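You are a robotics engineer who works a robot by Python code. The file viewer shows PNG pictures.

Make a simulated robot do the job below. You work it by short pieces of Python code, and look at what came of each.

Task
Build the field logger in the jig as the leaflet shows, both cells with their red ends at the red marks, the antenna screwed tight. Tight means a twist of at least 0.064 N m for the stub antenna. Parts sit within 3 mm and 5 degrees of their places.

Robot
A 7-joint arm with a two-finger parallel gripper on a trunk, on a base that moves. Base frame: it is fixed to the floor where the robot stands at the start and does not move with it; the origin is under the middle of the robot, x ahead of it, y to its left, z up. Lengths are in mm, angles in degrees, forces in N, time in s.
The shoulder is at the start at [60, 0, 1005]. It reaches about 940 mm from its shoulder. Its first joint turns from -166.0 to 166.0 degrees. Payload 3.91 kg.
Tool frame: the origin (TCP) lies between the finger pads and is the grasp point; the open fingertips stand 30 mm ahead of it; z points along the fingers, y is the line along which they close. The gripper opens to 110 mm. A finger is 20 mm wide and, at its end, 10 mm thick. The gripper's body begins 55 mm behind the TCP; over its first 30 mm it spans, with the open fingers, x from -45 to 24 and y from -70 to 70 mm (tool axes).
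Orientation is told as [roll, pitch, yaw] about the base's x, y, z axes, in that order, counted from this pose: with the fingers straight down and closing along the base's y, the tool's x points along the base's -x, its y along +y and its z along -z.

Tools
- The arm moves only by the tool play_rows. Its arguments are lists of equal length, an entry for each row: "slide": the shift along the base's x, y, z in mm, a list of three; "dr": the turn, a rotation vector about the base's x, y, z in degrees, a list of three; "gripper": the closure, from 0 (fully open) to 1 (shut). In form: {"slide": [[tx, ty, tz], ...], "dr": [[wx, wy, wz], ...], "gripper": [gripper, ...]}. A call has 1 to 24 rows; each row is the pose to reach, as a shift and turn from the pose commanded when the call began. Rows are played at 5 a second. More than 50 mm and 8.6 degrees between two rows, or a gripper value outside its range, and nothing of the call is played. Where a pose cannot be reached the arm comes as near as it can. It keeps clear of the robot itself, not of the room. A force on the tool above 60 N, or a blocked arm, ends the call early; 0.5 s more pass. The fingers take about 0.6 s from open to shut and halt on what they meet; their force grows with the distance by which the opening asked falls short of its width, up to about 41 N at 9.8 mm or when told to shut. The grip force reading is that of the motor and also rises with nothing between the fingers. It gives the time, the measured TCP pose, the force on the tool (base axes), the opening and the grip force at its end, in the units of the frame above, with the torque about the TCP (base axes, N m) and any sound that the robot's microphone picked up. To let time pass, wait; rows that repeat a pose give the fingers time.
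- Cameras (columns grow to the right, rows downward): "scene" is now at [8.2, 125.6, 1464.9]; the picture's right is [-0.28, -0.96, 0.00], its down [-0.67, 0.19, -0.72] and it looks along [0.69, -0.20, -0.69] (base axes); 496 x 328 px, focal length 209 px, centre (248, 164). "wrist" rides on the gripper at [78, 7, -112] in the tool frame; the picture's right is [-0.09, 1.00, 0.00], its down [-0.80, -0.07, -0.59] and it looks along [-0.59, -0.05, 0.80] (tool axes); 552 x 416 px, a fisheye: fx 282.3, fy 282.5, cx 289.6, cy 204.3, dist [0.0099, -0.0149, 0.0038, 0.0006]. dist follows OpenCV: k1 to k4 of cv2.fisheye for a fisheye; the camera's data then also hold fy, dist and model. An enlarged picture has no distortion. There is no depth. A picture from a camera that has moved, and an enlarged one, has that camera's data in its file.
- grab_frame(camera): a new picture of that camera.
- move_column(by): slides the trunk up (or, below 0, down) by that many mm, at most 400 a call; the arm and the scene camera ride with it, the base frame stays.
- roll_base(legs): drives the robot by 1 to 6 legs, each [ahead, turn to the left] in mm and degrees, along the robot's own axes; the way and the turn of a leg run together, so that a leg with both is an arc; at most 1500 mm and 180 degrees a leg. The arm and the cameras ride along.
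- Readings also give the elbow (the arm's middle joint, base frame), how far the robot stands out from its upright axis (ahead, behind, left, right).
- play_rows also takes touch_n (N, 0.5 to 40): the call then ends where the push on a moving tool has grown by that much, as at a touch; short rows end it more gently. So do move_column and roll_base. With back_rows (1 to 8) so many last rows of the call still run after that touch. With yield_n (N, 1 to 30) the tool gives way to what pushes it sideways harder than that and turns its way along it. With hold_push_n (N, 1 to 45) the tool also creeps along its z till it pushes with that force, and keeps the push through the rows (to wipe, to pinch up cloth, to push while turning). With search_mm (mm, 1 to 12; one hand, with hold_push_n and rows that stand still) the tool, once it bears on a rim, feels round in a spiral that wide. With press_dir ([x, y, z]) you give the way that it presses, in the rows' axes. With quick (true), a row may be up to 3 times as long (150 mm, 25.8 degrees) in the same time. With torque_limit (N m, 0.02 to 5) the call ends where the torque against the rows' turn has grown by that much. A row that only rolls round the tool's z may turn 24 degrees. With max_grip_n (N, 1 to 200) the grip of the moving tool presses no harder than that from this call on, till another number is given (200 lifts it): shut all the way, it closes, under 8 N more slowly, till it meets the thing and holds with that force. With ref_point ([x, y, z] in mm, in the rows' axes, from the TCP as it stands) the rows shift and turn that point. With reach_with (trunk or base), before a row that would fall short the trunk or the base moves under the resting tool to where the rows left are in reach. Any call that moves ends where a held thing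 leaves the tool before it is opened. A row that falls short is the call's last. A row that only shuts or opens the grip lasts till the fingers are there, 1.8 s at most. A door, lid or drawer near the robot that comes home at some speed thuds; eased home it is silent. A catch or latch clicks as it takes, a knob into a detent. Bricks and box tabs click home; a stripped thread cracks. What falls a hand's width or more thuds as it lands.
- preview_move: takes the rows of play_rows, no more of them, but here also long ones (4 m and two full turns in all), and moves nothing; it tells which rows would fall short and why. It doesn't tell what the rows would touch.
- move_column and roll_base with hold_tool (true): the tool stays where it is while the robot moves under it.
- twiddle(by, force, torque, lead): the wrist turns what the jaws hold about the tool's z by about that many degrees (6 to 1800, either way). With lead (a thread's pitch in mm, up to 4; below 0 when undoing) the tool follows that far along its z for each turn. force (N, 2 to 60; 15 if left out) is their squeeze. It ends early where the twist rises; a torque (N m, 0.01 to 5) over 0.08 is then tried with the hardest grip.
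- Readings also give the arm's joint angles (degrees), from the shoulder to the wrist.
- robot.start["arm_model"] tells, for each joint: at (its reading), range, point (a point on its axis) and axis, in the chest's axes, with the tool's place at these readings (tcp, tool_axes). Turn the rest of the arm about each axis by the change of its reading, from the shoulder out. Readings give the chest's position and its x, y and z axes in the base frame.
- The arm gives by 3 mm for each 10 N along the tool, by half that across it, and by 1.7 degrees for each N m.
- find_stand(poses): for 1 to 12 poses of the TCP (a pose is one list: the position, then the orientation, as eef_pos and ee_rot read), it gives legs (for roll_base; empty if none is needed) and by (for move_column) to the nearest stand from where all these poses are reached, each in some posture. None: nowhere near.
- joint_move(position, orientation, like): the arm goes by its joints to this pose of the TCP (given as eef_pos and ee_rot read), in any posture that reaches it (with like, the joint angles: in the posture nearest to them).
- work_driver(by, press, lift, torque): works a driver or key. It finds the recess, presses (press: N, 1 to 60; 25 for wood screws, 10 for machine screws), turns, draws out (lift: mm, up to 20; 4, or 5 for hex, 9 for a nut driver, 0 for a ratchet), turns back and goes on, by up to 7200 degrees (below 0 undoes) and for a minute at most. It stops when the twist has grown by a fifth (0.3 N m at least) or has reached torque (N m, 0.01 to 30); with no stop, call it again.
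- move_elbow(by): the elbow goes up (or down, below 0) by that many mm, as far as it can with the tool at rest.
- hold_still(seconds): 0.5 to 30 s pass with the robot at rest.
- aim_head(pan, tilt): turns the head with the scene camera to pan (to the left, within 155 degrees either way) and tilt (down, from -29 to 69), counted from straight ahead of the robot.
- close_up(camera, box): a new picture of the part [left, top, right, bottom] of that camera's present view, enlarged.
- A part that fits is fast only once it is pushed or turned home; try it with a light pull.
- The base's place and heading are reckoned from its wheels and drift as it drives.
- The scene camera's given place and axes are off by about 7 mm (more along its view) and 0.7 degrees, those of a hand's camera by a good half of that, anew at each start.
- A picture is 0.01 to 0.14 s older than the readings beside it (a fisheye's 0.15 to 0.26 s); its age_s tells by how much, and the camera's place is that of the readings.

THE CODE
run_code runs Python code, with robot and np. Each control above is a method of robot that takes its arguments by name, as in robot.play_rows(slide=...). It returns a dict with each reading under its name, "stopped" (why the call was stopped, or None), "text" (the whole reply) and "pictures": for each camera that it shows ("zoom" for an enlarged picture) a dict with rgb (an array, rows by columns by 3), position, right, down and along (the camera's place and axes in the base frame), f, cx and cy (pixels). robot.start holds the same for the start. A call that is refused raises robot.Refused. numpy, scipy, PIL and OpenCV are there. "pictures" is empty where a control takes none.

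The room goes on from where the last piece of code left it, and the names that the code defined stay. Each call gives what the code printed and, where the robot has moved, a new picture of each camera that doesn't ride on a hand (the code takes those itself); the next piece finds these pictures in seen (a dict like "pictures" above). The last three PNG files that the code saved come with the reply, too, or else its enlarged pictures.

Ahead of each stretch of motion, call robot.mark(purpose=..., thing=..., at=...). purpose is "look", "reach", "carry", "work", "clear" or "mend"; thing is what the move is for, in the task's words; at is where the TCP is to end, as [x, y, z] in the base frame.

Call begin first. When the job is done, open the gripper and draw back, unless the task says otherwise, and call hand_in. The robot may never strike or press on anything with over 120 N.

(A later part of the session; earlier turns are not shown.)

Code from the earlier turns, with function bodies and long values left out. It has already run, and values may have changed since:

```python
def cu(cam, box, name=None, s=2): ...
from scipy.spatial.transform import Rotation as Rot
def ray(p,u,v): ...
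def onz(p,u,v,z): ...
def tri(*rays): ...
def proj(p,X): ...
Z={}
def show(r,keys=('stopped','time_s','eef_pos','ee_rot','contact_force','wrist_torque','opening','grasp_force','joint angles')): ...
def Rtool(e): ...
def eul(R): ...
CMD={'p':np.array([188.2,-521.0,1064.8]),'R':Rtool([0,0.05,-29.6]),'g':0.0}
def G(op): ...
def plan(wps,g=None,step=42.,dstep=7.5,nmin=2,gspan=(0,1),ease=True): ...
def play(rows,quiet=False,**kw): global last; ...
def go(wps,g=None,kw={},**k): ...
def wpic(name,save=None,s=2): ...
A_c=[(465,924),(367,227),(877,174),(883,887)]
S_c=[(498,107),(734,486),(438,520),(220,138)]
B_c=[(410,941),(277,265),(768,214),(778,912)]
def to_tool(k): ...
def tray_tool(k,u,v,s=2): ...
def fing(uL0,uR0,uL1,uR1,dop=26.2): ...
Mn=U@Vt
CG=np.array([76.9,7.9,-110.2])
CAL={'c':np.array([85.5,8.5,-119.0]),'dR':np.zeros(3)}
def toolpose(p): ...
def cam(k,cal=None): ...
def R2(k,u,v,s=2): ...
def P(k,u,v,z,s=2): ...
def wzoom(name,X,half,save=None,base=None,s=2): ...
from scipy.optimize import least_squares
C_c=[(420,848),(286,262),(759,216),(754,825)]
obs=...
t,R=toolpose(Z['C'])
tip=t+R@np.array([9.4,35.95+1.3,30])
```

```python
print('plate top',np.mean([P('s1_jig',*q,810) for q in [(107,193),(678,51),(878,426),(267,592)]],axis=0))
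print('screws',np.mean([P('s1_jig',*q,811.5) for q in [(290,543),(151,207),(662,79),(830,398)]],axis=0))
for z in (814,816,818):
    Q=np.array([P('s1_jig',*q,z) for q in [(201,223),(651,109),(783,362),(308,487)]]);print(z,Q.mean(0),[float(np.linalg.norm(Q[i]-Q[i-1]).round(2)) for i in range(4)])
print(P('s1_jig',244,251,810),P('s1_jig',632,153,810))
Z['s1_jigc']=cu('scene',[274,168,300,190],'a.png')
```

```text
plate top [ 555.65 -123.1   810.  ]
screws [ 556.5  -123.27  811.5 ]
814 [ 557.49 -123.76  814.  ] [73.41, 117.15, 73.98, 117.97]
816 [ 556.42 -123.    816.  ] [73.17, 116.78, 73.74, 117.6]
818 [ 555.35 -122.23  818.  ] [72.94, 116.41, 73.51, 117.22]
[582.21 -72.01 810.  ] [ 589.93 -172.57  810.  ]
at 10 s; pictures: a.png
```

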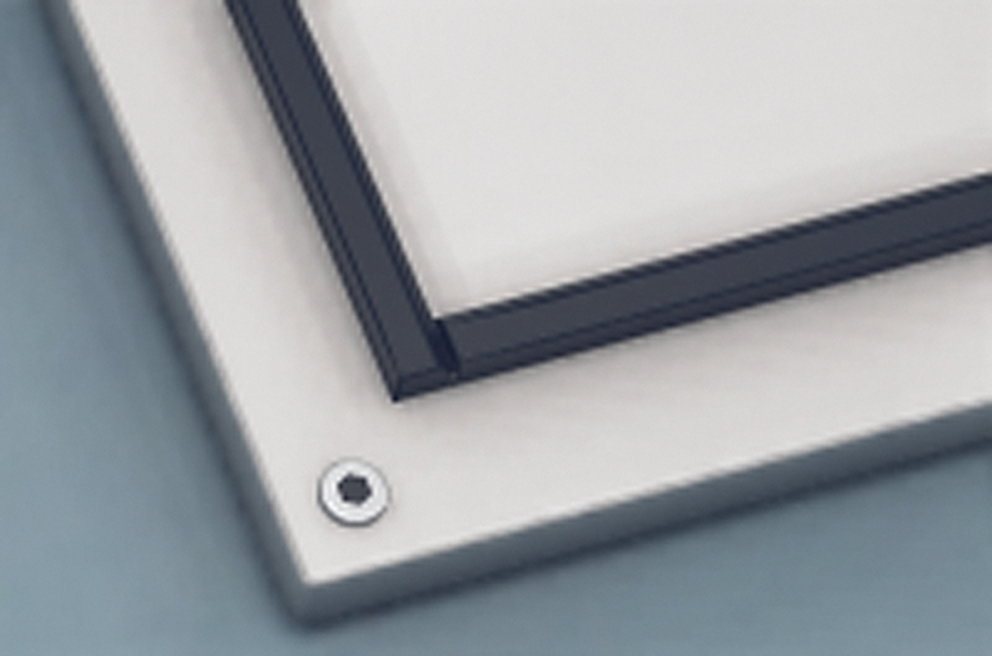

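```python
d=[1.0,-0.3,-4.8]
play(dict(slide=[d,d,d,d],dr=[[0,0,0]]*4,gripper=[G(66),G(56),G(49),G(49)]))
wpic('D')
wzoom('D_tray',[737,-474,815],115,'b.png')
print(toolpose(Z['D'])[0],eul(toolpose(Z['D'])[1]))
```

```text
{'stopped': None, 'time_s': 11.2, 'eef_pos': [738.4, -473.6, 840.8], 'ee_rot': [0.1, 0.1, -3.6], 'contact_force': [-0.1, 1.0, 5.0], 'wrist_torque': [0.02, 0.04, 0.02], 'opening': 57.1, 'grasp_force': 31.7, 'joint angles': [-2.2, 61.8, -21.4, 55.1, 20.7, 66.5, -43.0]}
  > mean force: [-0.91, 0.76, 5.56]
  > joints allow a turn about the tool's z of: [230.0, -150.0]
  cmd [ 738.2 -473.7  837.7] [-0.   0.  -3.3]
[ 737.93 -473.11  841.06] [ 0.21  0.08 -3.53]
at 11 s; pictures: scene, b.png
```

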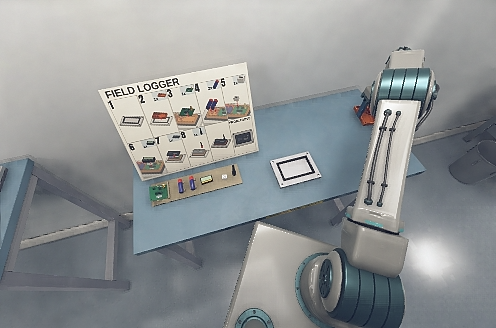

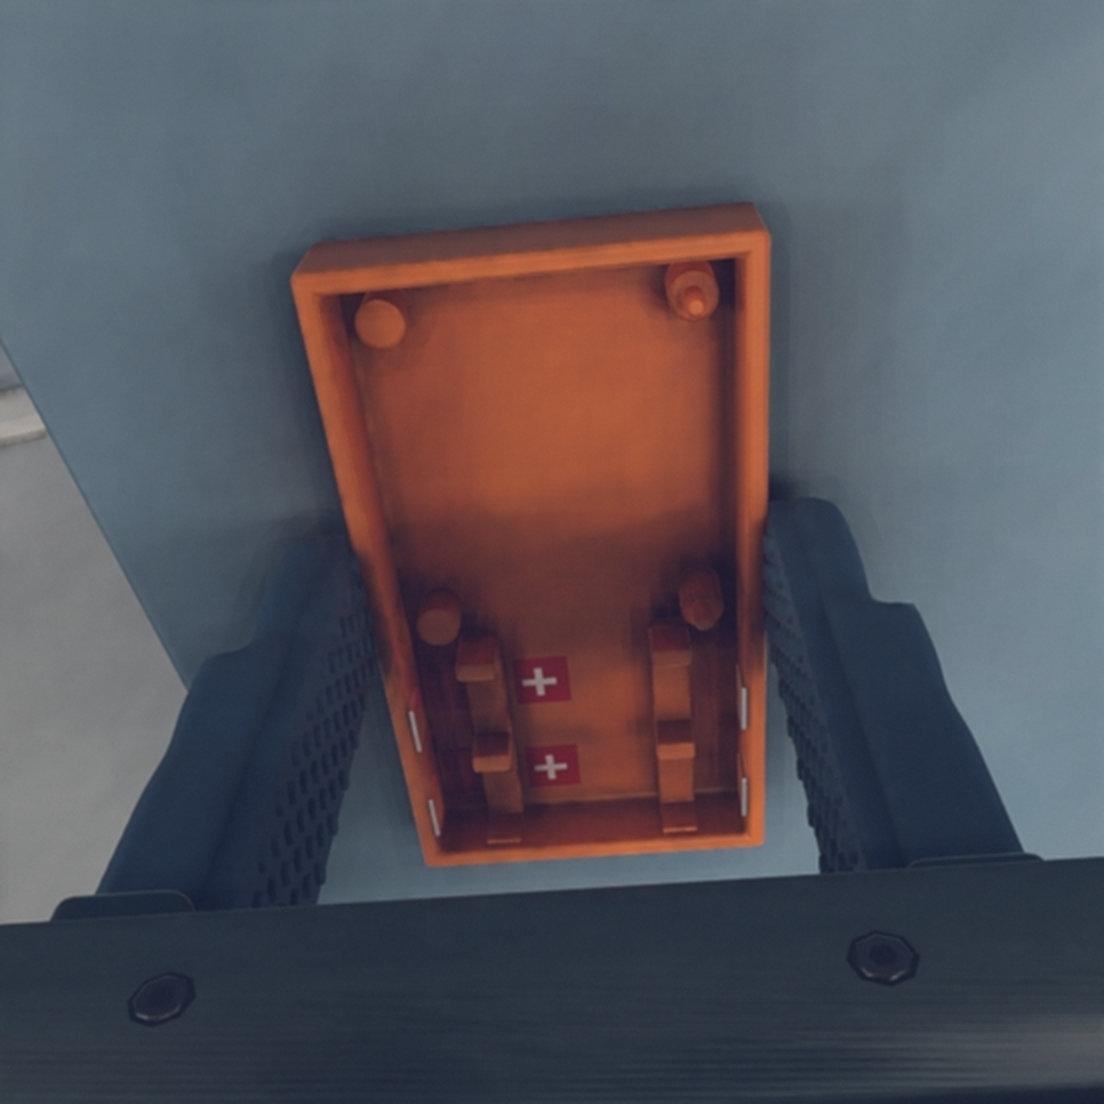

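```python
Z['sD']=cu('scene',[350,100,386,126],'a.png')
wzoom('D_fL',[238,178],40,'b.png')
wzoom('D_fR',[342,170],40,'c.png')
```

```text
at 11 s; pictures: a.png, b.png, c.png
```

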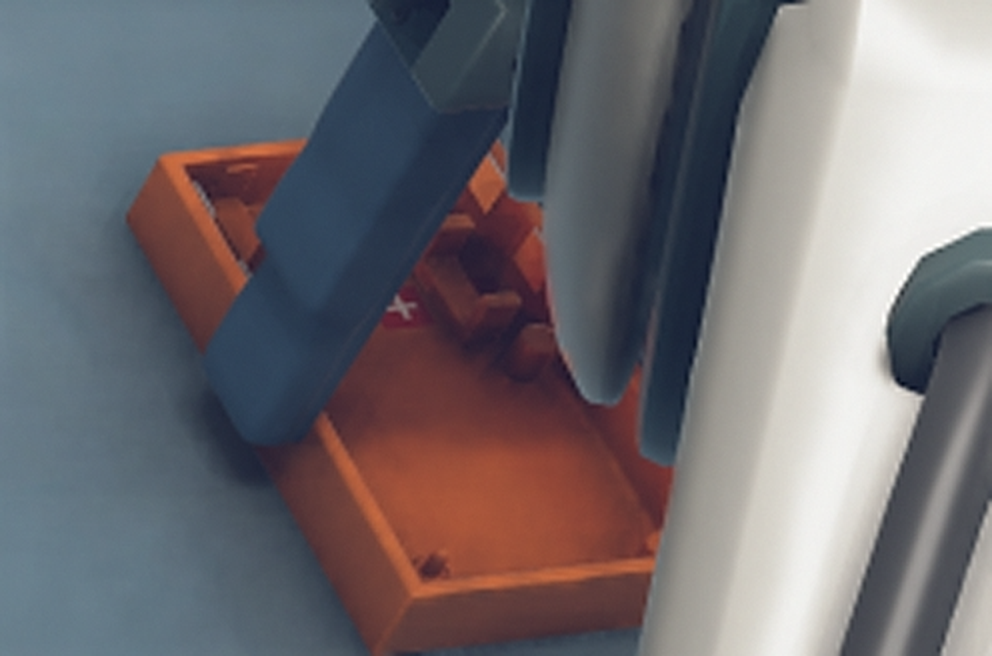

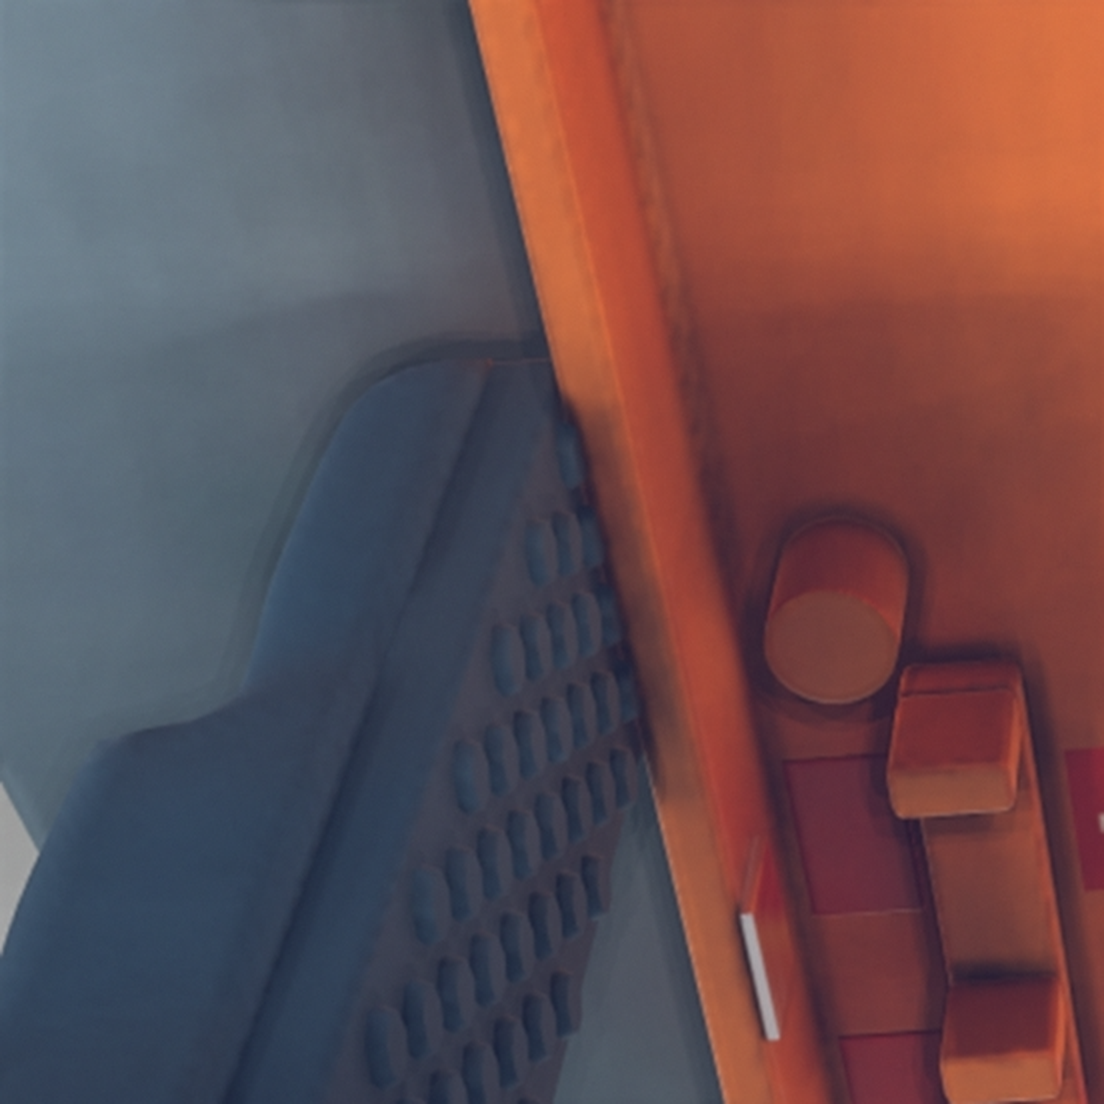

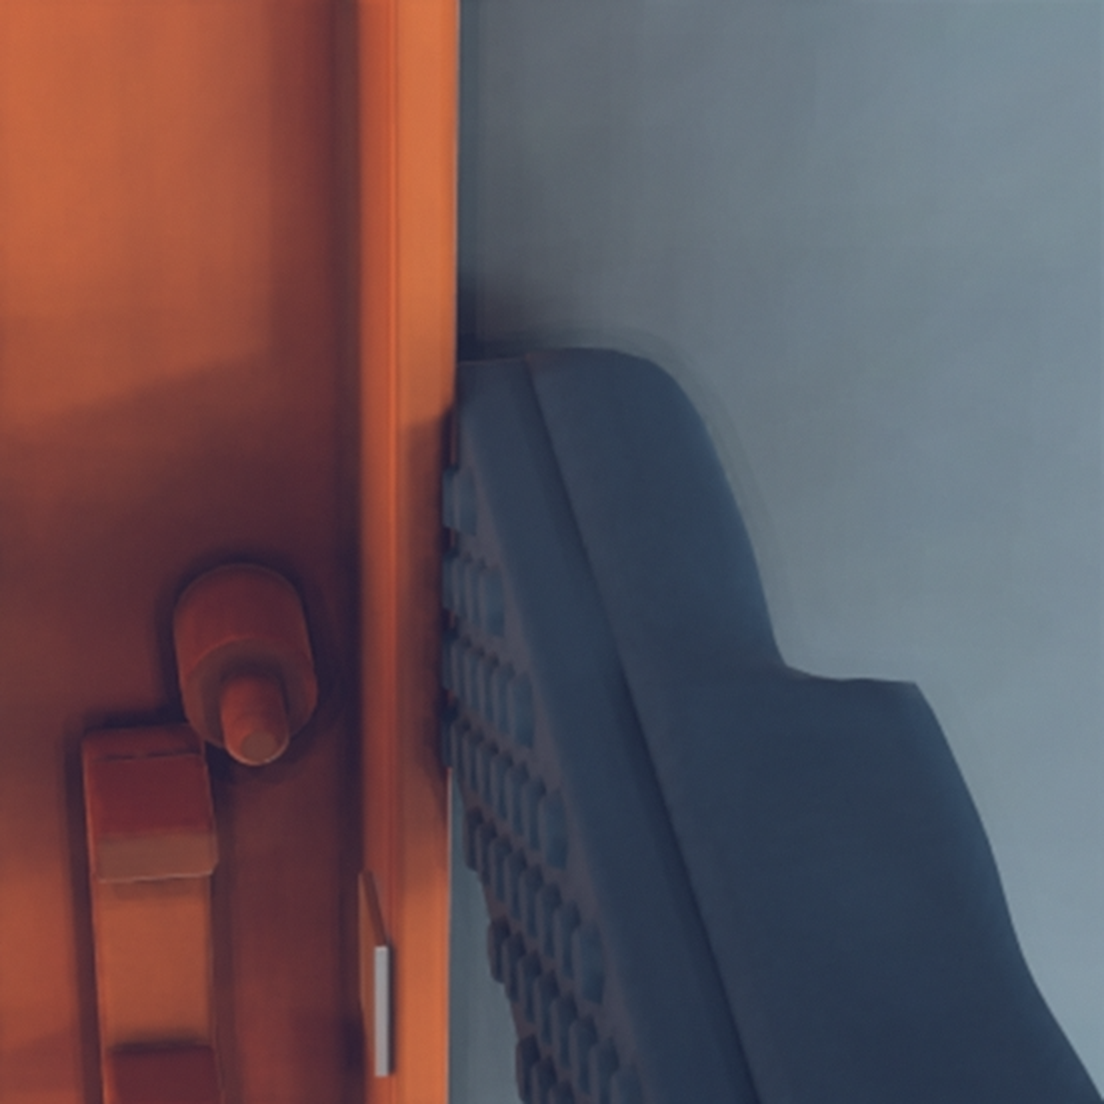

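```python
robot.mark(purpose='carry',thing='orange tray of the field logger',at=[551,-110,851])
go([([736,-470,880],[0,0,-1]),([690,-390,925],[0,0,22]),([610,-240,925],[0,0,56])])
wpic('E','a.png')
print(toolpose(Z['E'])[0],eul(toolpose(Z['E'])[1]))
wzoom('E_jig',[551,-110,812],85,'b.png')
wzoom('E_tray',[286,190],115,'c.png')
```

```text
{'stopped': None, 'time_s': 13.9, 'eef_pos': [609.3, -239.9, 925.3], 'ee_rot': [-0.1, 0.0, 55.9], 'contact_force': [0.0, -0.3, -0.2], 'wrist_torque': [0.01, 0.01, -0.01], 'opening': 57.1, 'grasp_force': 32.2, 'joint angles': [-15.4, 21.4, -10.1, 112.8, 5.1, 46.1, -83.2]}
  > joints allow a turn about the tool's z of: [310.0, -150.0]
  cmd [ 610. -240.  925.] [-0.  0. 56.]
[ 611.45 -240.8   924.91] [-0.11  0.   55.99]
at 14 s; pictures: scene, a.png, b.png, c.png
```

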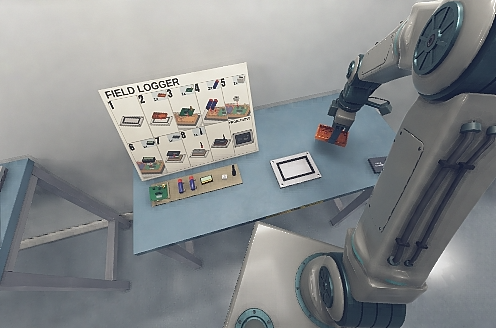

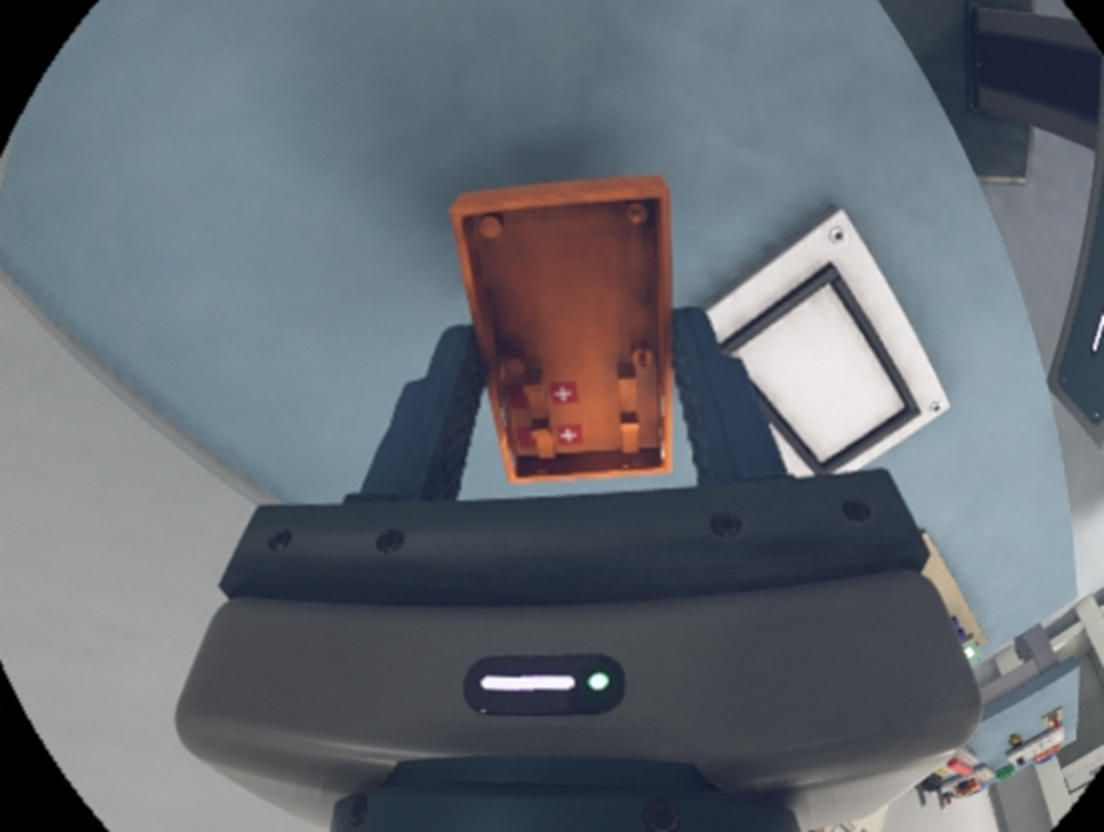

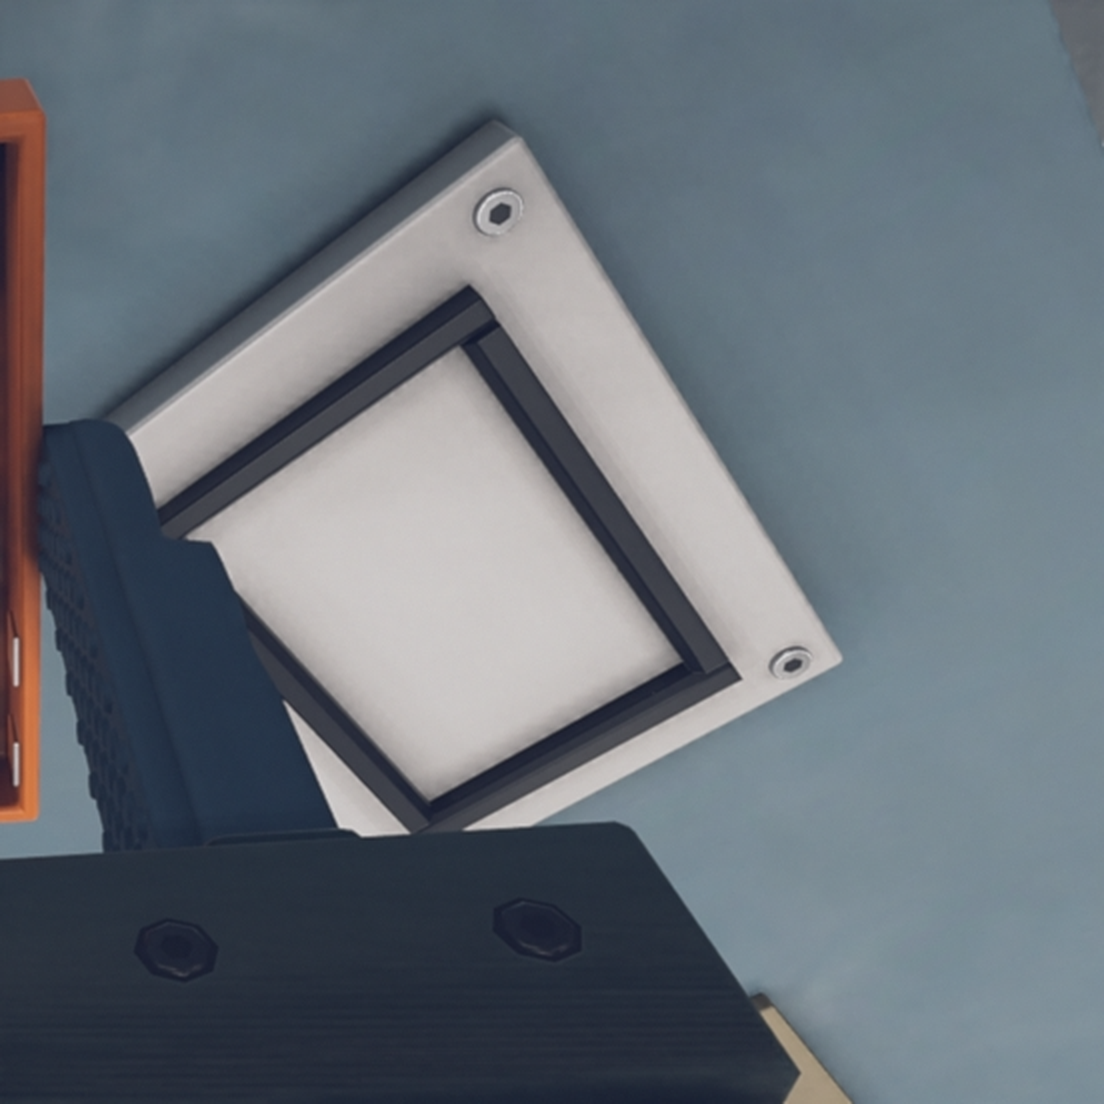

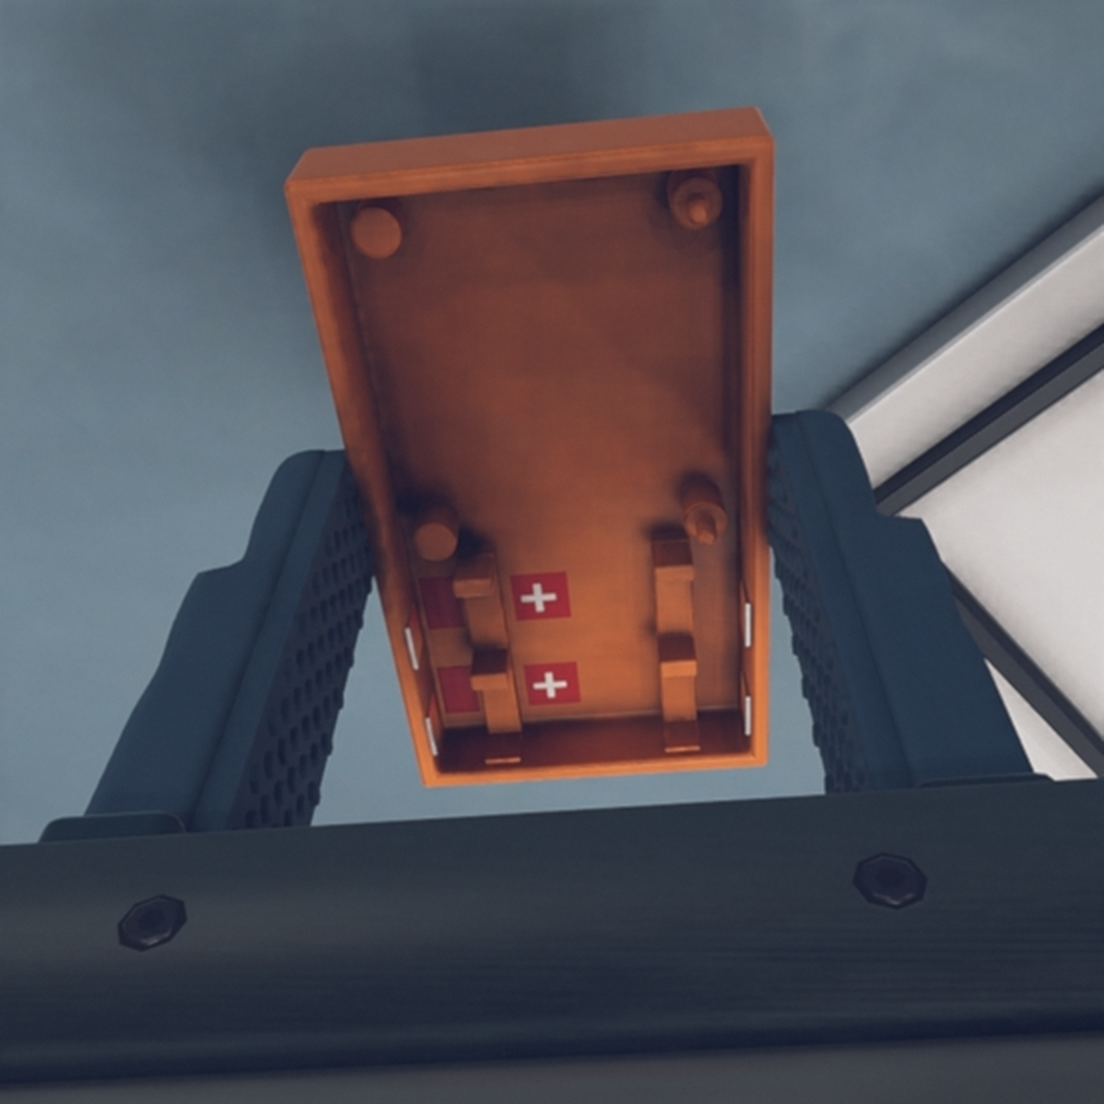

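```python
def toolpose(p):
    Rc=np.array([p[q] for q in('right','down','along')]).T
    U,_,Vt=np.linalg.svd(Rc@Mn.T);R=U@Vt
    tc=np.array(p['position'])-R@CG
    te=p['eef'][0];tm=p['cmd'][0]
    t=(tc+te)/2
    if np.linalg.norm(t-tm)<1.8: t=(t+tm)/2
    return t,R
def camT(k):
    """camera dict in the tool frame"""
    p=dict(Z[k]);Rc=Rot.from_rotvec(np.radians(CAL['dR'])).as_matrix()@Mn
    p['position']=CAL['c'].copy();p['right'],p['down'],p['along']=Rc.T;return p
def PT(k,u,v,z,s=2): return onz(camT(k),u/s,v/s,z)
def pnp(c,pts,uv,x0,s=2,fix=None):
    """pose (x,y,z,rx,ry,rz extrinsic deg) of model pts seen in camera c (or list of (c,pts,uv))"""
    views=[(c,pts,uv)] if isinstance(c,dict) else c
    x0=np.array(x0,float);free=[i for i in range(6) if i not in (fix or [])]
    def res(y):
        x=x0.copy();x[free]=y
        R=Rot.from_euler('xyz',x[3:],degrees=True).as_matrix()
        return np.concatenate([s*proj(c,x[:3]+R@np.array(p,float))-np.array(q) for c,pts,uv in views for p,q in zip(pts,uv)])
    o=least_squares(res,x0[free]);x=x0.copy();x[free]=o.x
    return x,np.round(o.fun,1)
E_c=[(425,788),(284,186),(775,142),(767,764)]
TL,TW=99.3,58.0
tpts=[(-TL/2,-TW/2,0),(TL/2,-TW/2,0),(TL/2,TW/2,0),(-TL/2,TW/2,0)]
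print('tray in tool',pnp(camT('E_tray'),tpts,E_c,[0,0,26,0,0,0]))
D_c=[(427,866),(292,278),(772,235),(762,845)]
print('tray in tool D',pnp(camT('D_tray'),tpts,D_c,[0,0,26,0,0,0]))
print('screws',P('E_jig',500,213,811.5),P('E_jig',792,664,811.5))
print('scene screws',[P('s1_jig',*q,811.5) for q in [(290,543),(151,207),(662,79),(830,398)]])
print('inner',P('E_jig',682,660,810),P('E_jig',428,801,810),P('E_jig',459,345,810))
print('plate',P('E_jig',521,139,810),P('E_jig',843,659,810))
```

```text
tray in tool (array([-2.6 , -0.01, 25.46, -0.07,  0.18, -0.14]), array([-2. , -0.9,  0.7,  1.4, -0.1, -1. ,  1.2,  0.4]))
tray in tool D (array([-2.51,  0.02, 25.46, -0.27,  0.13,  0.02]), array([-1.4, -0.3,  0.3,  0.4, -0.2, -0.1,  1.2, -0.1]))
screws [ 510.61 -173.9   811.5 ] [499.84 -40.01 811.5 ]
scene screws [array([504.72, -59.94, 811.5 ]), array([597.92, -53.16, 811.5 ]), array([ 608.35, -186.72,  811.5 ]), array([ 515.02, -193.27,  811.5 ])]
inner [517.73 -54.47 810.  ] [577.92 -50.09 810.  ] [ 525.81 -154.28  810.  ]
plate [ 502.68 -182.84  810.  ] [490.49 -32.74 810.  ]
at 14 s; pictures: none, as the robot has not moved
```

```python
go([([562,-130,900],[0,0,86]),([552,-105.6,866],[0,0,94.4])])
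wpic('F','a.png')
print(toolpose(Z['F'])[0],eul(toolpose(Z['F'])[1]))
wzoom('F_jig',[286,170],150,'b.png')
Z['sF']=cu('scene',[264,148,328,192],'c.png')
```

```text
{'stopped': None, 'time_s': 15.9, 'eef_pos': [552.6, -105.4, 865.0], 'ee_rot': [0.1, 0.0, 94.2], 'contact_force': [0.5, 0.2, -0.9], 'wrist_torque': [0.02, 0.01, -0.01], 'opening': 57.1, 'grasp_force': 31.9, 'joint angles': [-24.2, 18.0, -0.8, 132.0, 0.5, 30.1, -100.7]}
  > joints allow a turn about the tool's z of: [340.0, -130.0]
  cmd [ 552.  -105.6  866. ] [-0.   0.  94.4]
[ 552.61 -105.27  865.48] [ 0.22 -0.04 94.18]
at 16 s; pictures: scene, a.png, b.png, c.png
```

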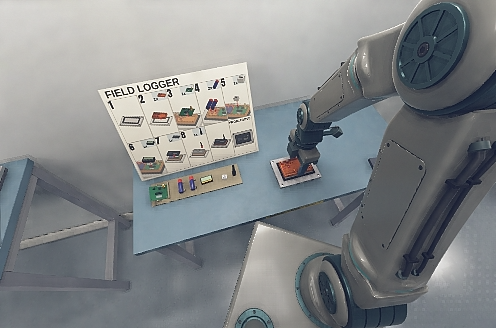

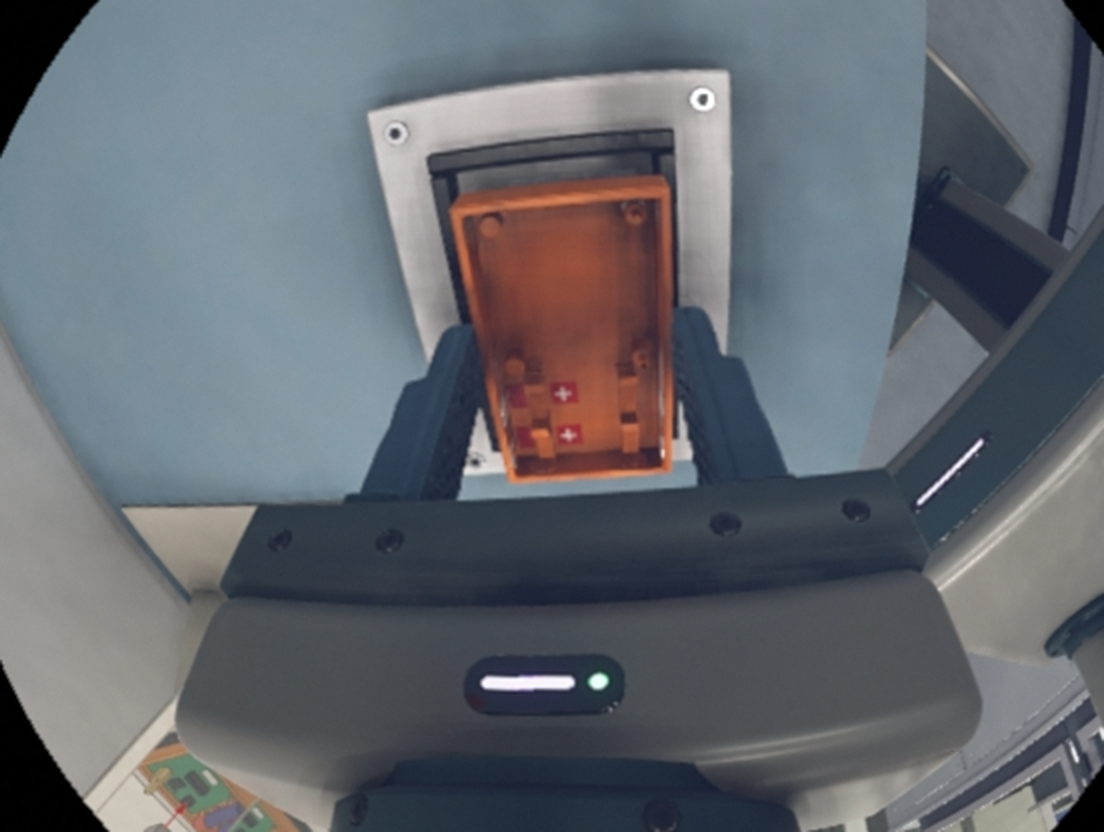

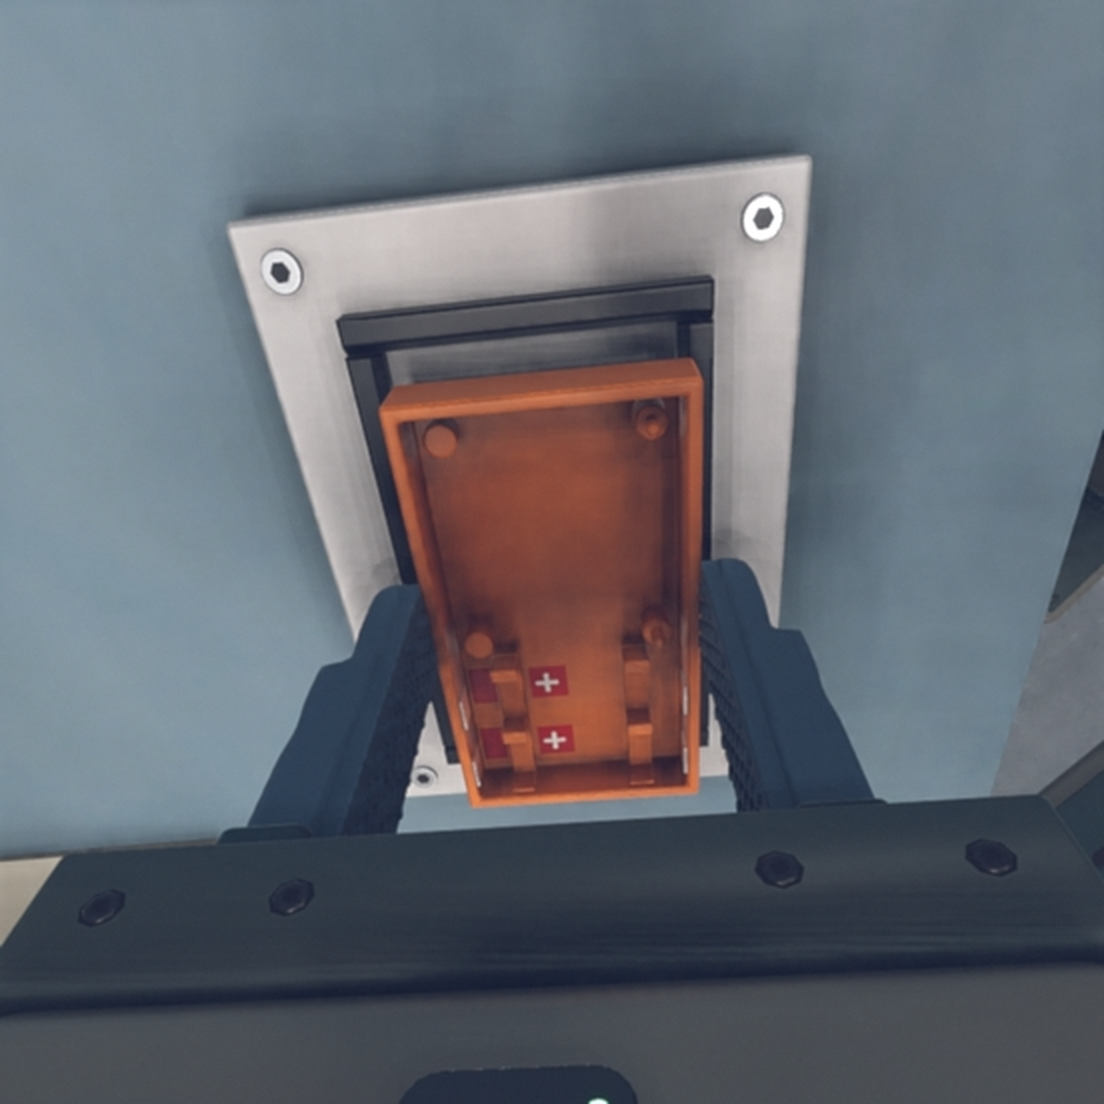

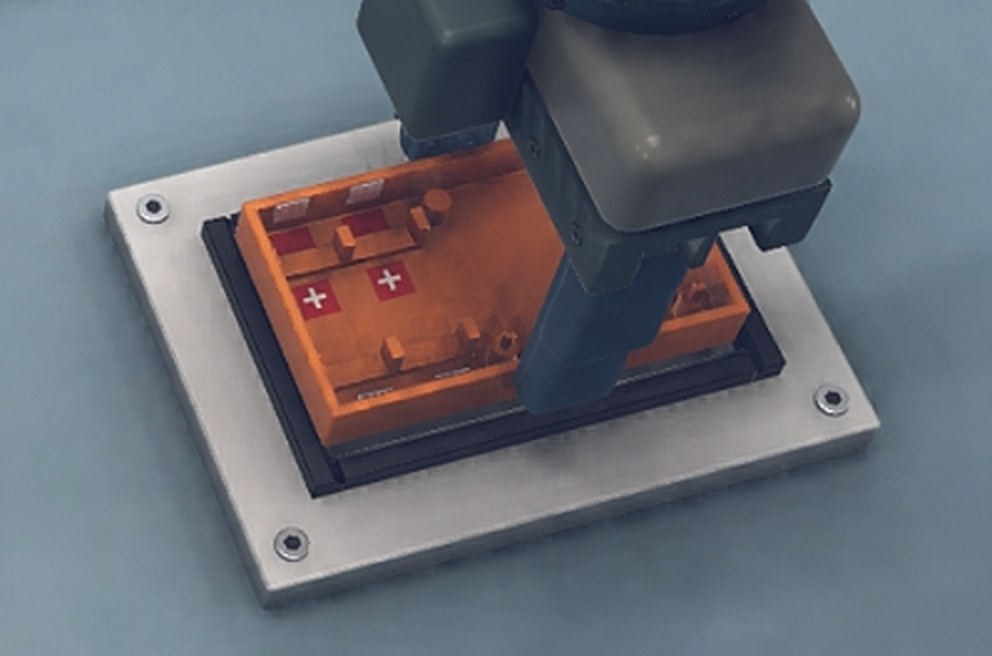

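```python
print(tri(R2('E_jig',500,213),R2('F_jig',763,217)), tri(R2('E_jig',521,139),R2('F_jig',811,157)))
for z in (808,811.5,815):
    S=[P('F_jig',*q,z) for q in [(763,217),(281,272),(423,777)]]
    print(z,S,np.linalg.norm(S[0]-S[1]).round(2),np.linalg.norm(S[2]-S[1]).round(2),'centre',(S[0]+S[2])/2, np.degrees(np.arctan2(*(S[2]-S[1])[1::-1])).round(2),np.degrees(np.arctan2(*(S[1]-S[0])[1::-1])).round(2))
    S=[P('E_jig',*q,z) for q in [(500,213),(792,664)]];print('   E',S,np.linalg.norm(S[0]-S[1]).round(2))
t,R=toolpose(Z['F']);print('tray centre',t+R@np.array([-2.6,0,39.5]))
# scene relative check
c=Z['sF']
print([P('sF',*q,811.5) for q in [(292,543),(153,206),(832,398)]])
print([P('sF',*q,840) for q in [(242,205),(331,419),(749,312)]])
```

```text
(array([ 512.99, -176.56,  815.73]), [1.54, 1.54]) (array([ 505.27, -185.45,  814.34]), [1.58, 1.58])
808 [array([ 512.9, -176. ,  808. ]), array([ 607.74, -168.2 ,  808.  ]), array([596.56, -33.24, 808.  ])] 95.15 135.43 centre [ 554.73 -104.62  808.  ] 94.74 4.7
   E [array([ 509.94, -171.9 ,  808.  ]), array([499.01, -36.  , 808.  ])] 136.34
811.5 [array([ 513.66, -176.3 ,  811.5 ]), array([ 606.61, -168.66,  811.5 ]), array([595.65, -36.37, 811.5 ])] 93.27 132.74 centre [ 554.65 -106.34  811.5 ] 94.74 4.7
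   E [array([ 510.61, -173.9 ,  811.5 ]), array([499.84, -40.01, 811.5 ])] 134.32
815 [array([ 514.41, -176.6 ,  815.  ]), array([ 605.48, -169.11,  815.  ]), array([594.74, -39.5 , 815.  ])] 91.38 130.06 centre [ 554.58 -108.05  815.  ] 94.74 4.7
   E [array([ 511.28, -175.89,  815.  ]), array([500.67, -44.01, 815.  ])] 132.3
tray centre [ 552.27 -102.66  825.98]
[array([504.51, -59.98, 811.5 ]), array([597.86, -53.28, 811.5 ]), array([ 514.83, -193.17,  811.5 ])]
[array([576.98, -65.7 , 840.  ]), array([519.15, -69.19, 840.  ]), array([ 526.23, -169.3 ,  840.  ])]
at 16 s; pictures: none, as the robot has not moved
```

```python
def RM(e): return Rot.from_euler('xyz',e,degrees=True).as_matrix()
def RV(v): return Rot.from_rotvec(np.radians(v)).as_matrix()
class BA:
    def __init__(s): s.P={};s.obs=[];s.extra=[]
    def par(s,n,v,sig=None):
        v=np.atleast_1d(np.array(v,float));sig=np.inf if sig is None else sig
        s.P[n]=[v.copy(),v.copy(),np.broadcast_to(np.array(sig,float),v.shape).copy()]
    def view(s,k):
        p=Z[k]
        if 'cmd' in p:
            b=p.get('base',k)
            if 'v_'+b not in s.P: s.par('v_'+b,np.zeros(6),[.5,.5,.3,.05,.05,.08])
        else:
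            b=p.setdefault('base',k)
            if 'v_'+b not in s.P: s.par('v_'+b,np.zeros(6),[.7,.7,.4,.03,.03,.08])
        return b
    def add(s,k,f,uv,sig=1.2,name=''):
        s.view(k);s.obs.append((k,f,np.array(uv,float),sig,name))
    def tool(s,V,b):
        if b not in TP: TP[b]=toolpose(Z[b])
        t,R=TP[b];d=V['v_'+b];return t+d[:3],RV(d[3:])@R
    def camera(s,V,k):
        p=Z[k];b=p.get('base',k);q={n:p[n] for n in('f','cx','cy','fy','dist','model') if n in p}
        if 'cmd' in p:
            t,R=s.tool(V,b);Rc=R@RV(V['wR'])@Mn;q['position']=t+R@V['wc']
        else:
            d=V['v_'+b];R0_=np.array([p[n] for n in('right','down','along')]).T
            Rc=RV(d[3:])@R0_@RV(V['sR']);q['position']=p['position']+R0_@V['sc']+d[:3]
        q['right'],q['down'],q['along']=Rc.T;return q
    def unpack(s,x):
        V={};i=0
        for n,(v,m,sg) in s.P.items(): V[n]=x[i:i+len(v)];i+=len(v)
        return V
    def res(s,x):
        V=s.unpack(x);C={};out=[]
        for k,f,uv,sig,_ in s.obs:
            if k not in C: C[k]=s.camera(V,k)
            out.append((2*proj(C[k],f(V))-uv)/sig)
        for f in s.extra: out.append(np.atleast_1d(f(V)))
        for n,(v,m,sg) in s.P.items(): out.append(np.where(np.isfinite(sg),(V[n]-m)/np.where(np.isfinite(sg),sg,1),0))
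        return np.concatenate(out)
    def solve(s,verbose=True,only=None):
        x0=np.concatenate([v[0] for v in s.P.values()])
        o=least_squares(s.res,x0,loss='soft_l1',f_scale=2.5,x_scale='jac');V=s.unpack(o.x);s.V=V
        cov=np.linalg.pinv(o.jac.T@o.jac);S=s.unpack(np.sqrt(np.abs(np.diag(cov))));s.S=S
        for n in V: s.P[n][0]=V[n].copy()
        if verbose:
            print('cost',round(o.cost,1),'n',2*len(s.obs))
            for n in V:
                if only is None or n in only: print(n,V[n],'+-',S[n])
            for i,(k,f,uv,sig,nm) in enumerate(s.obs):
                e=o.fun[2*i:2*i+2]*sig
                if np.abs(e).max()>2.5*sig: print('  big',k,nm,uv,e)
        return V
TP={}
for k in('s1_tray','s1_jig','s1_lid','s1_pcb','s1_mod'): Z[k]['base']='s1'
ba=BA()
ba.par('wc',[85.5,8.5,-119],6);ba.par('wR',[0,0,0],0.4);ba.par('sc',[0,0,0],[5,5,9]);ba.par('sR',[0,0,0],0.7)
ba.par('tdim',[99,58,14]);ba.par('t0',[738,-474,814.3,-3.4]);ba.par('th',[-2.6,0,25.5,0,0,0]);ba.par('jig',[554,-106,813,4.6]);ba.par('jdim',[92,131])
sg=[(1,-1),(-1,-1),(-1,1),(1,1)]
def t0pt(a,b,c=0): return lambda V: V['t0'][:3]+RM([0,0,V['t0'][3]])@(V['tdim']*[a/2,b/2,-c])
for k,cs in (('A_tray',A_c),('B_tray',B_c),('C_tray',C_c),('s1_tray',S_c)):
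    for (a,b),uv in zip(sg,cs): ba.add(k,t0pt(a,b),uv,1.5,'rim')
for k,i in(('A_tray',0),('B_tray',1),('C_tray',2)):
    ba.add(k,t0pt(-1,-1,1),obs['b1'][i],2,'b1');ba.add(k,t0pt(-1,1,1),obs['b2'][i],2,'b2')
for (a,b),uv in (((1,1),(187,191)),((-1,-1),(698,538)),((-1,1),(403,572))): ba.add('s1_tray',t0pt(a,b,1),uv,2,'bot')
ba.add('sC',t0pt(-1,1),(416,597),2);ba.add('sC',t0pt(1,1),(165,158),2)
def toolpt(b,f): 
    def g(V):
        t,R=ba.tool(V,b);return t+R@np.array(f(V))
    return g
# fingers: notch and near corner
ba.par('fn',[10,4.3],[0.3,5]);ba.par('fc',[9.4,1.3],[0.5,2]);ba.par('ff',[-9.6,1.3],[0.5,2])
for nm,op in(('o110',110.1),('o84',83.9),('o72',71.95),('o57',57.1)): ba.par(nm,[op],0.12)
for k in('f0a','f0b'):
    Z[k].update(cmd=(np.array([188.2,-521.0,1064.8]),Rtool([0,0.05,-29.6])),eef=(np.array([188.0,-521.0,1064.8]),np.array([0,.1,-29.6])),base='f0a')
def fpt(n,o,side): return lambda V:[V[n][0],side*(V[o][0]/2+V[n][1]),30]
for k,o,side,n,uv in [('f0a','o110',-1,'fn',(543,209)),('f0b','o110',1,'fn',(405,222)),('B_fL','o84',-1,'fn',(653,347)),('B_fR','o84',1,'fn',(428,363)),
   ('f0a','o110',-1,'fc',(602,207)),('f0b','o110',1,'fc',(343,230)),('B_fL','o84',-1,'fc',(714,345)),('B_fR','o84',1,'fc',(364,371)),
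   ('f0a','o110',-1,'ff',(693,475)),('f0b','o110',1,'ff',(309,518)),('B_fL','o84',-1,'ff',(797,630)),
   ('D_fL','o57',-1,'fn',(489,361)),('D_fR','o57',1,'fn',(527,354))]:
    ba.add(k,toolpt(Z[k]['base'],fpt(n,o,side)),uv,2.0 if n!='ff' else 5,n)
ba.add('sC',toolpt('C',fpt('fc','o72',1)),(264,441),3,'tip')
def thpt(b,a,c,d=0): return toolpt(b,lambda V:V['th'][:3]+RM(V['th'][3:])@(V['tdim']*[-a/2,c/2,d]))
for (a,c),uv in zip(sg,E_c): ba.add('E_tray',thpt('E',a,c),uv,1.5,'held')
for (a,c),uv in zip(sg,[(471,808),(379,409),(703,380),(698,794)]): ba.add('F_jig',thpt('F',a,c),uv,1.5,'held')
for (a,c),uv in (((1,-1),(242,205)),((1,1),(331,419)),((-1,1),(749,312))): ba.add('sF',thpt('F',a,c),uv,2,'held')
def jpt(a,b): return lambda V: V['jig'][:3]+RM([0,0,V['jig'][3]])@np.r_[V['jdim']*[a/2,b/2],0]
for k,l in (('s1_jig',[((-1,1),(290,543)),((1,1),(151,207)),((1,-1),(662,79)),((-1,-1),(830,398))]),('sF',[((-1,1),(292,543)),((1,1),(153,206)),((-1,-1),(832,398))]),
  ('E_jig',[((-1,-1),(500,213)),((-1,1),(792,664))]),('F_jig',[((-1,-1),(763,217)),((1,-1),(281,272)),((1,1),(423,777))])):
    for (a,b),uv in l: ba.add(k,jpt(a,b),uv,1.0,'screw')
V=ba.solve()
```

```text
cost 31.4 n 128
wc [  85.24   10.28 -117.2 ] +- [0.47 0.39 0.5 ]
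wR [ 0.47 -0.22  0.33] +- [0.11 0.14 0.07]
sc [-11.81  -2.09   6.49] +- [2.01 1.69 2.75]
sR [-0.45 -0.09  0.05] +- [0.12 0.16 0.09]
tdim [99.04 57.46 13.92] +- [0.3  0.17 0.25]
t0 [ 739.48 -474.13  814.41   -3.7 ] +- [0.51 0.32 0.6  0.09]
th [-2.94  0.14 26.15  0.41  0.09  0.22] +- [0.4  0.11 0.59 0.4  0.27 0.12]
jig [ 554.12 -106.77  813.79    4.29] +- [0.45 0.63 0.74 0.09]
jdim [ 91.56 131.26] +- [0.39 0.45]
v_A [ 0.05  0.08  0.02  0.01 -0.01 -0.  ] +- [0.34 0.34 0.28 0.05 0.05 0.07]
v_B [ 0.13  0.06 -0.39  0.01  0.01  0.  ] +- [0.3  0.3  0.29 0.05 0.05 0.07]
v_C [-0.   -0.03  0.23  0.01 -0.   -0.02] +- [0.33 0.32 0.27 0.05 0.05 0.07]
v_s1 [ 0.08  0.17 -0.02  0.   -0.   -0.01] +- [0.56 0.57 0.37 0.03 0.03 0.06]
v_sC [-0.17 -0.    0.02 -0.    0.    0.  ] +- [0.63 0.62 0.38 0.03 0.03 0.06]
fn [9.84 4.21] +- [0.23 0.15]
fc [9.65 0.79] +- [0.24 0.16]
ff [-9.64  0.73] +- [0.29 0.24]
o110 [110.07] +- [0.11]
o84 [84.] +- [0.1]
o72 [71.95] +- [0.12]
o57 [57.03] +- [0.11]
v_f0a [ 0. -0. -0.  0. -0.  0.] +- [0.5  0.5  0.3  0.05 0.05 0.08]
v_D [-0.  0. -0. -0. -0.  0.] +- [0.5  0.5  0.3  0.05 0.05 0.08]
v_E [ 0.34 -0.12 -0.05 -0.   -0.01  0.01] +- [0.39 0.4  0.29 0.05 0.05 0.07]
v_F [-0.63 -0.07  0.16 -0.   -0.   -0.02] +- [0.44 0.42 0.29 0.05 0.05 0.07]
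v_sF [ 0.18 -0.02  0.    0.   -0.    0.01] +- [0.55 0.55 0.38 0.03 0.03 0.06]
at 16 s; pictures: none, as the robot has not moved
```

```python
CAL['c']=V['wc'].copy();CAL['dR']=V['wR'].copy();CAL['sc']=V['sc'].copy();CAL['sR']=V['sR'].copy()
def cam(k,cal=None):
    cal=cal or CAL
    p=dict(Z[k])
    if 'cmd' not in p:
        R0_=np.array([p[n] for n in('right','down','along')]).T
        p['position']=p['position']+R0_@cal['sc'];p['right'],p['down'],p['along']=(R0_@RV(cal['sR'])).T
        return p
    t,R=toolpose(Z[p.get('base',k)])
    Rc=R@RV(cal['dR'])@Mn
    p['position']=t+R@cal['c'];p['right'],p['down'],p['along']=Rc.T
    return p
t,R=ba.tool(V,'F')
Rt=R@RM(V['th'][3:]);cb=t+R@V['th'][:3]+Rt@np.array([0,0,14.])
print('tray bottom centre',cb,'tray euler',eul(Rt))
d=np.r_[V['jig'][:2]-cb[:2],0];dyaw=V['jig'][3]+90-eul(Rt)[2];print(d,dyaw)
def rowsd(ds,drs=None,g=None):
    n=len(ds);g=CMD['g'] if g is None else g
    return dict(slide=[list(map(float,x)) for x in ds],dr=[list(map(float,x)) for x in (drs if drs is not None else [[0,0,0]]*n)],gripper=[float(x) for x in (g if np.ndim(g) else [g]*n)])
ds=[d+[0,0,-z] for z in (1.5,4,6,8,10,11.5,13,14,15,16,17)]
r=play(rowsd(ds,[[0,0,dyaw]]*len(ds)),touch_n=6)
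wpic('G')
wzoom('G_jig',[286,170],150,'b.png')
Z['sG']=cu('scene',[264,148,328,192],'c.png')
```

```text
tray bottom centre [ 551.57 -102.41  825.5 ] tray euler [-0.19  0.05 93.93]
[ 2.55 -4.36  0.  ] 0.35767656109419477
  (CMD reset to the reading)
{'stopped': "stopped in row 11: the force on the tool changed by as much as was asked; the commanded pose now lies on the row's line, as far along as the tool got", 'time_s': 18.7, 'eef_pos': [554.3, -109.6, 851.9], 'ee_rot': [0.2, 0.0, 94.6], 'contact_force': [0.3, 0.8, 0.7], 'wrist_torque': [-0.04, -0.04, -0.02], 'opening': 57.1, 'grasp_force': 32.3, 'joint angles': [-23.4, 20.1, -0.6, 131.9, 0.3, 28.2, -101.7]}
  > joints allow a turn about the tool's z of: [340.0, -130.0]
  > stopped in row 11: the force on the tool changed by as much as was asked; the commanded pose now lies on the row's line, as far along as the tool got
  cmd [ 554.3 -109.6  851.9] [ 0.2  0.  94.6]
at 19 s; pictures: scene, b.png, c.png
```

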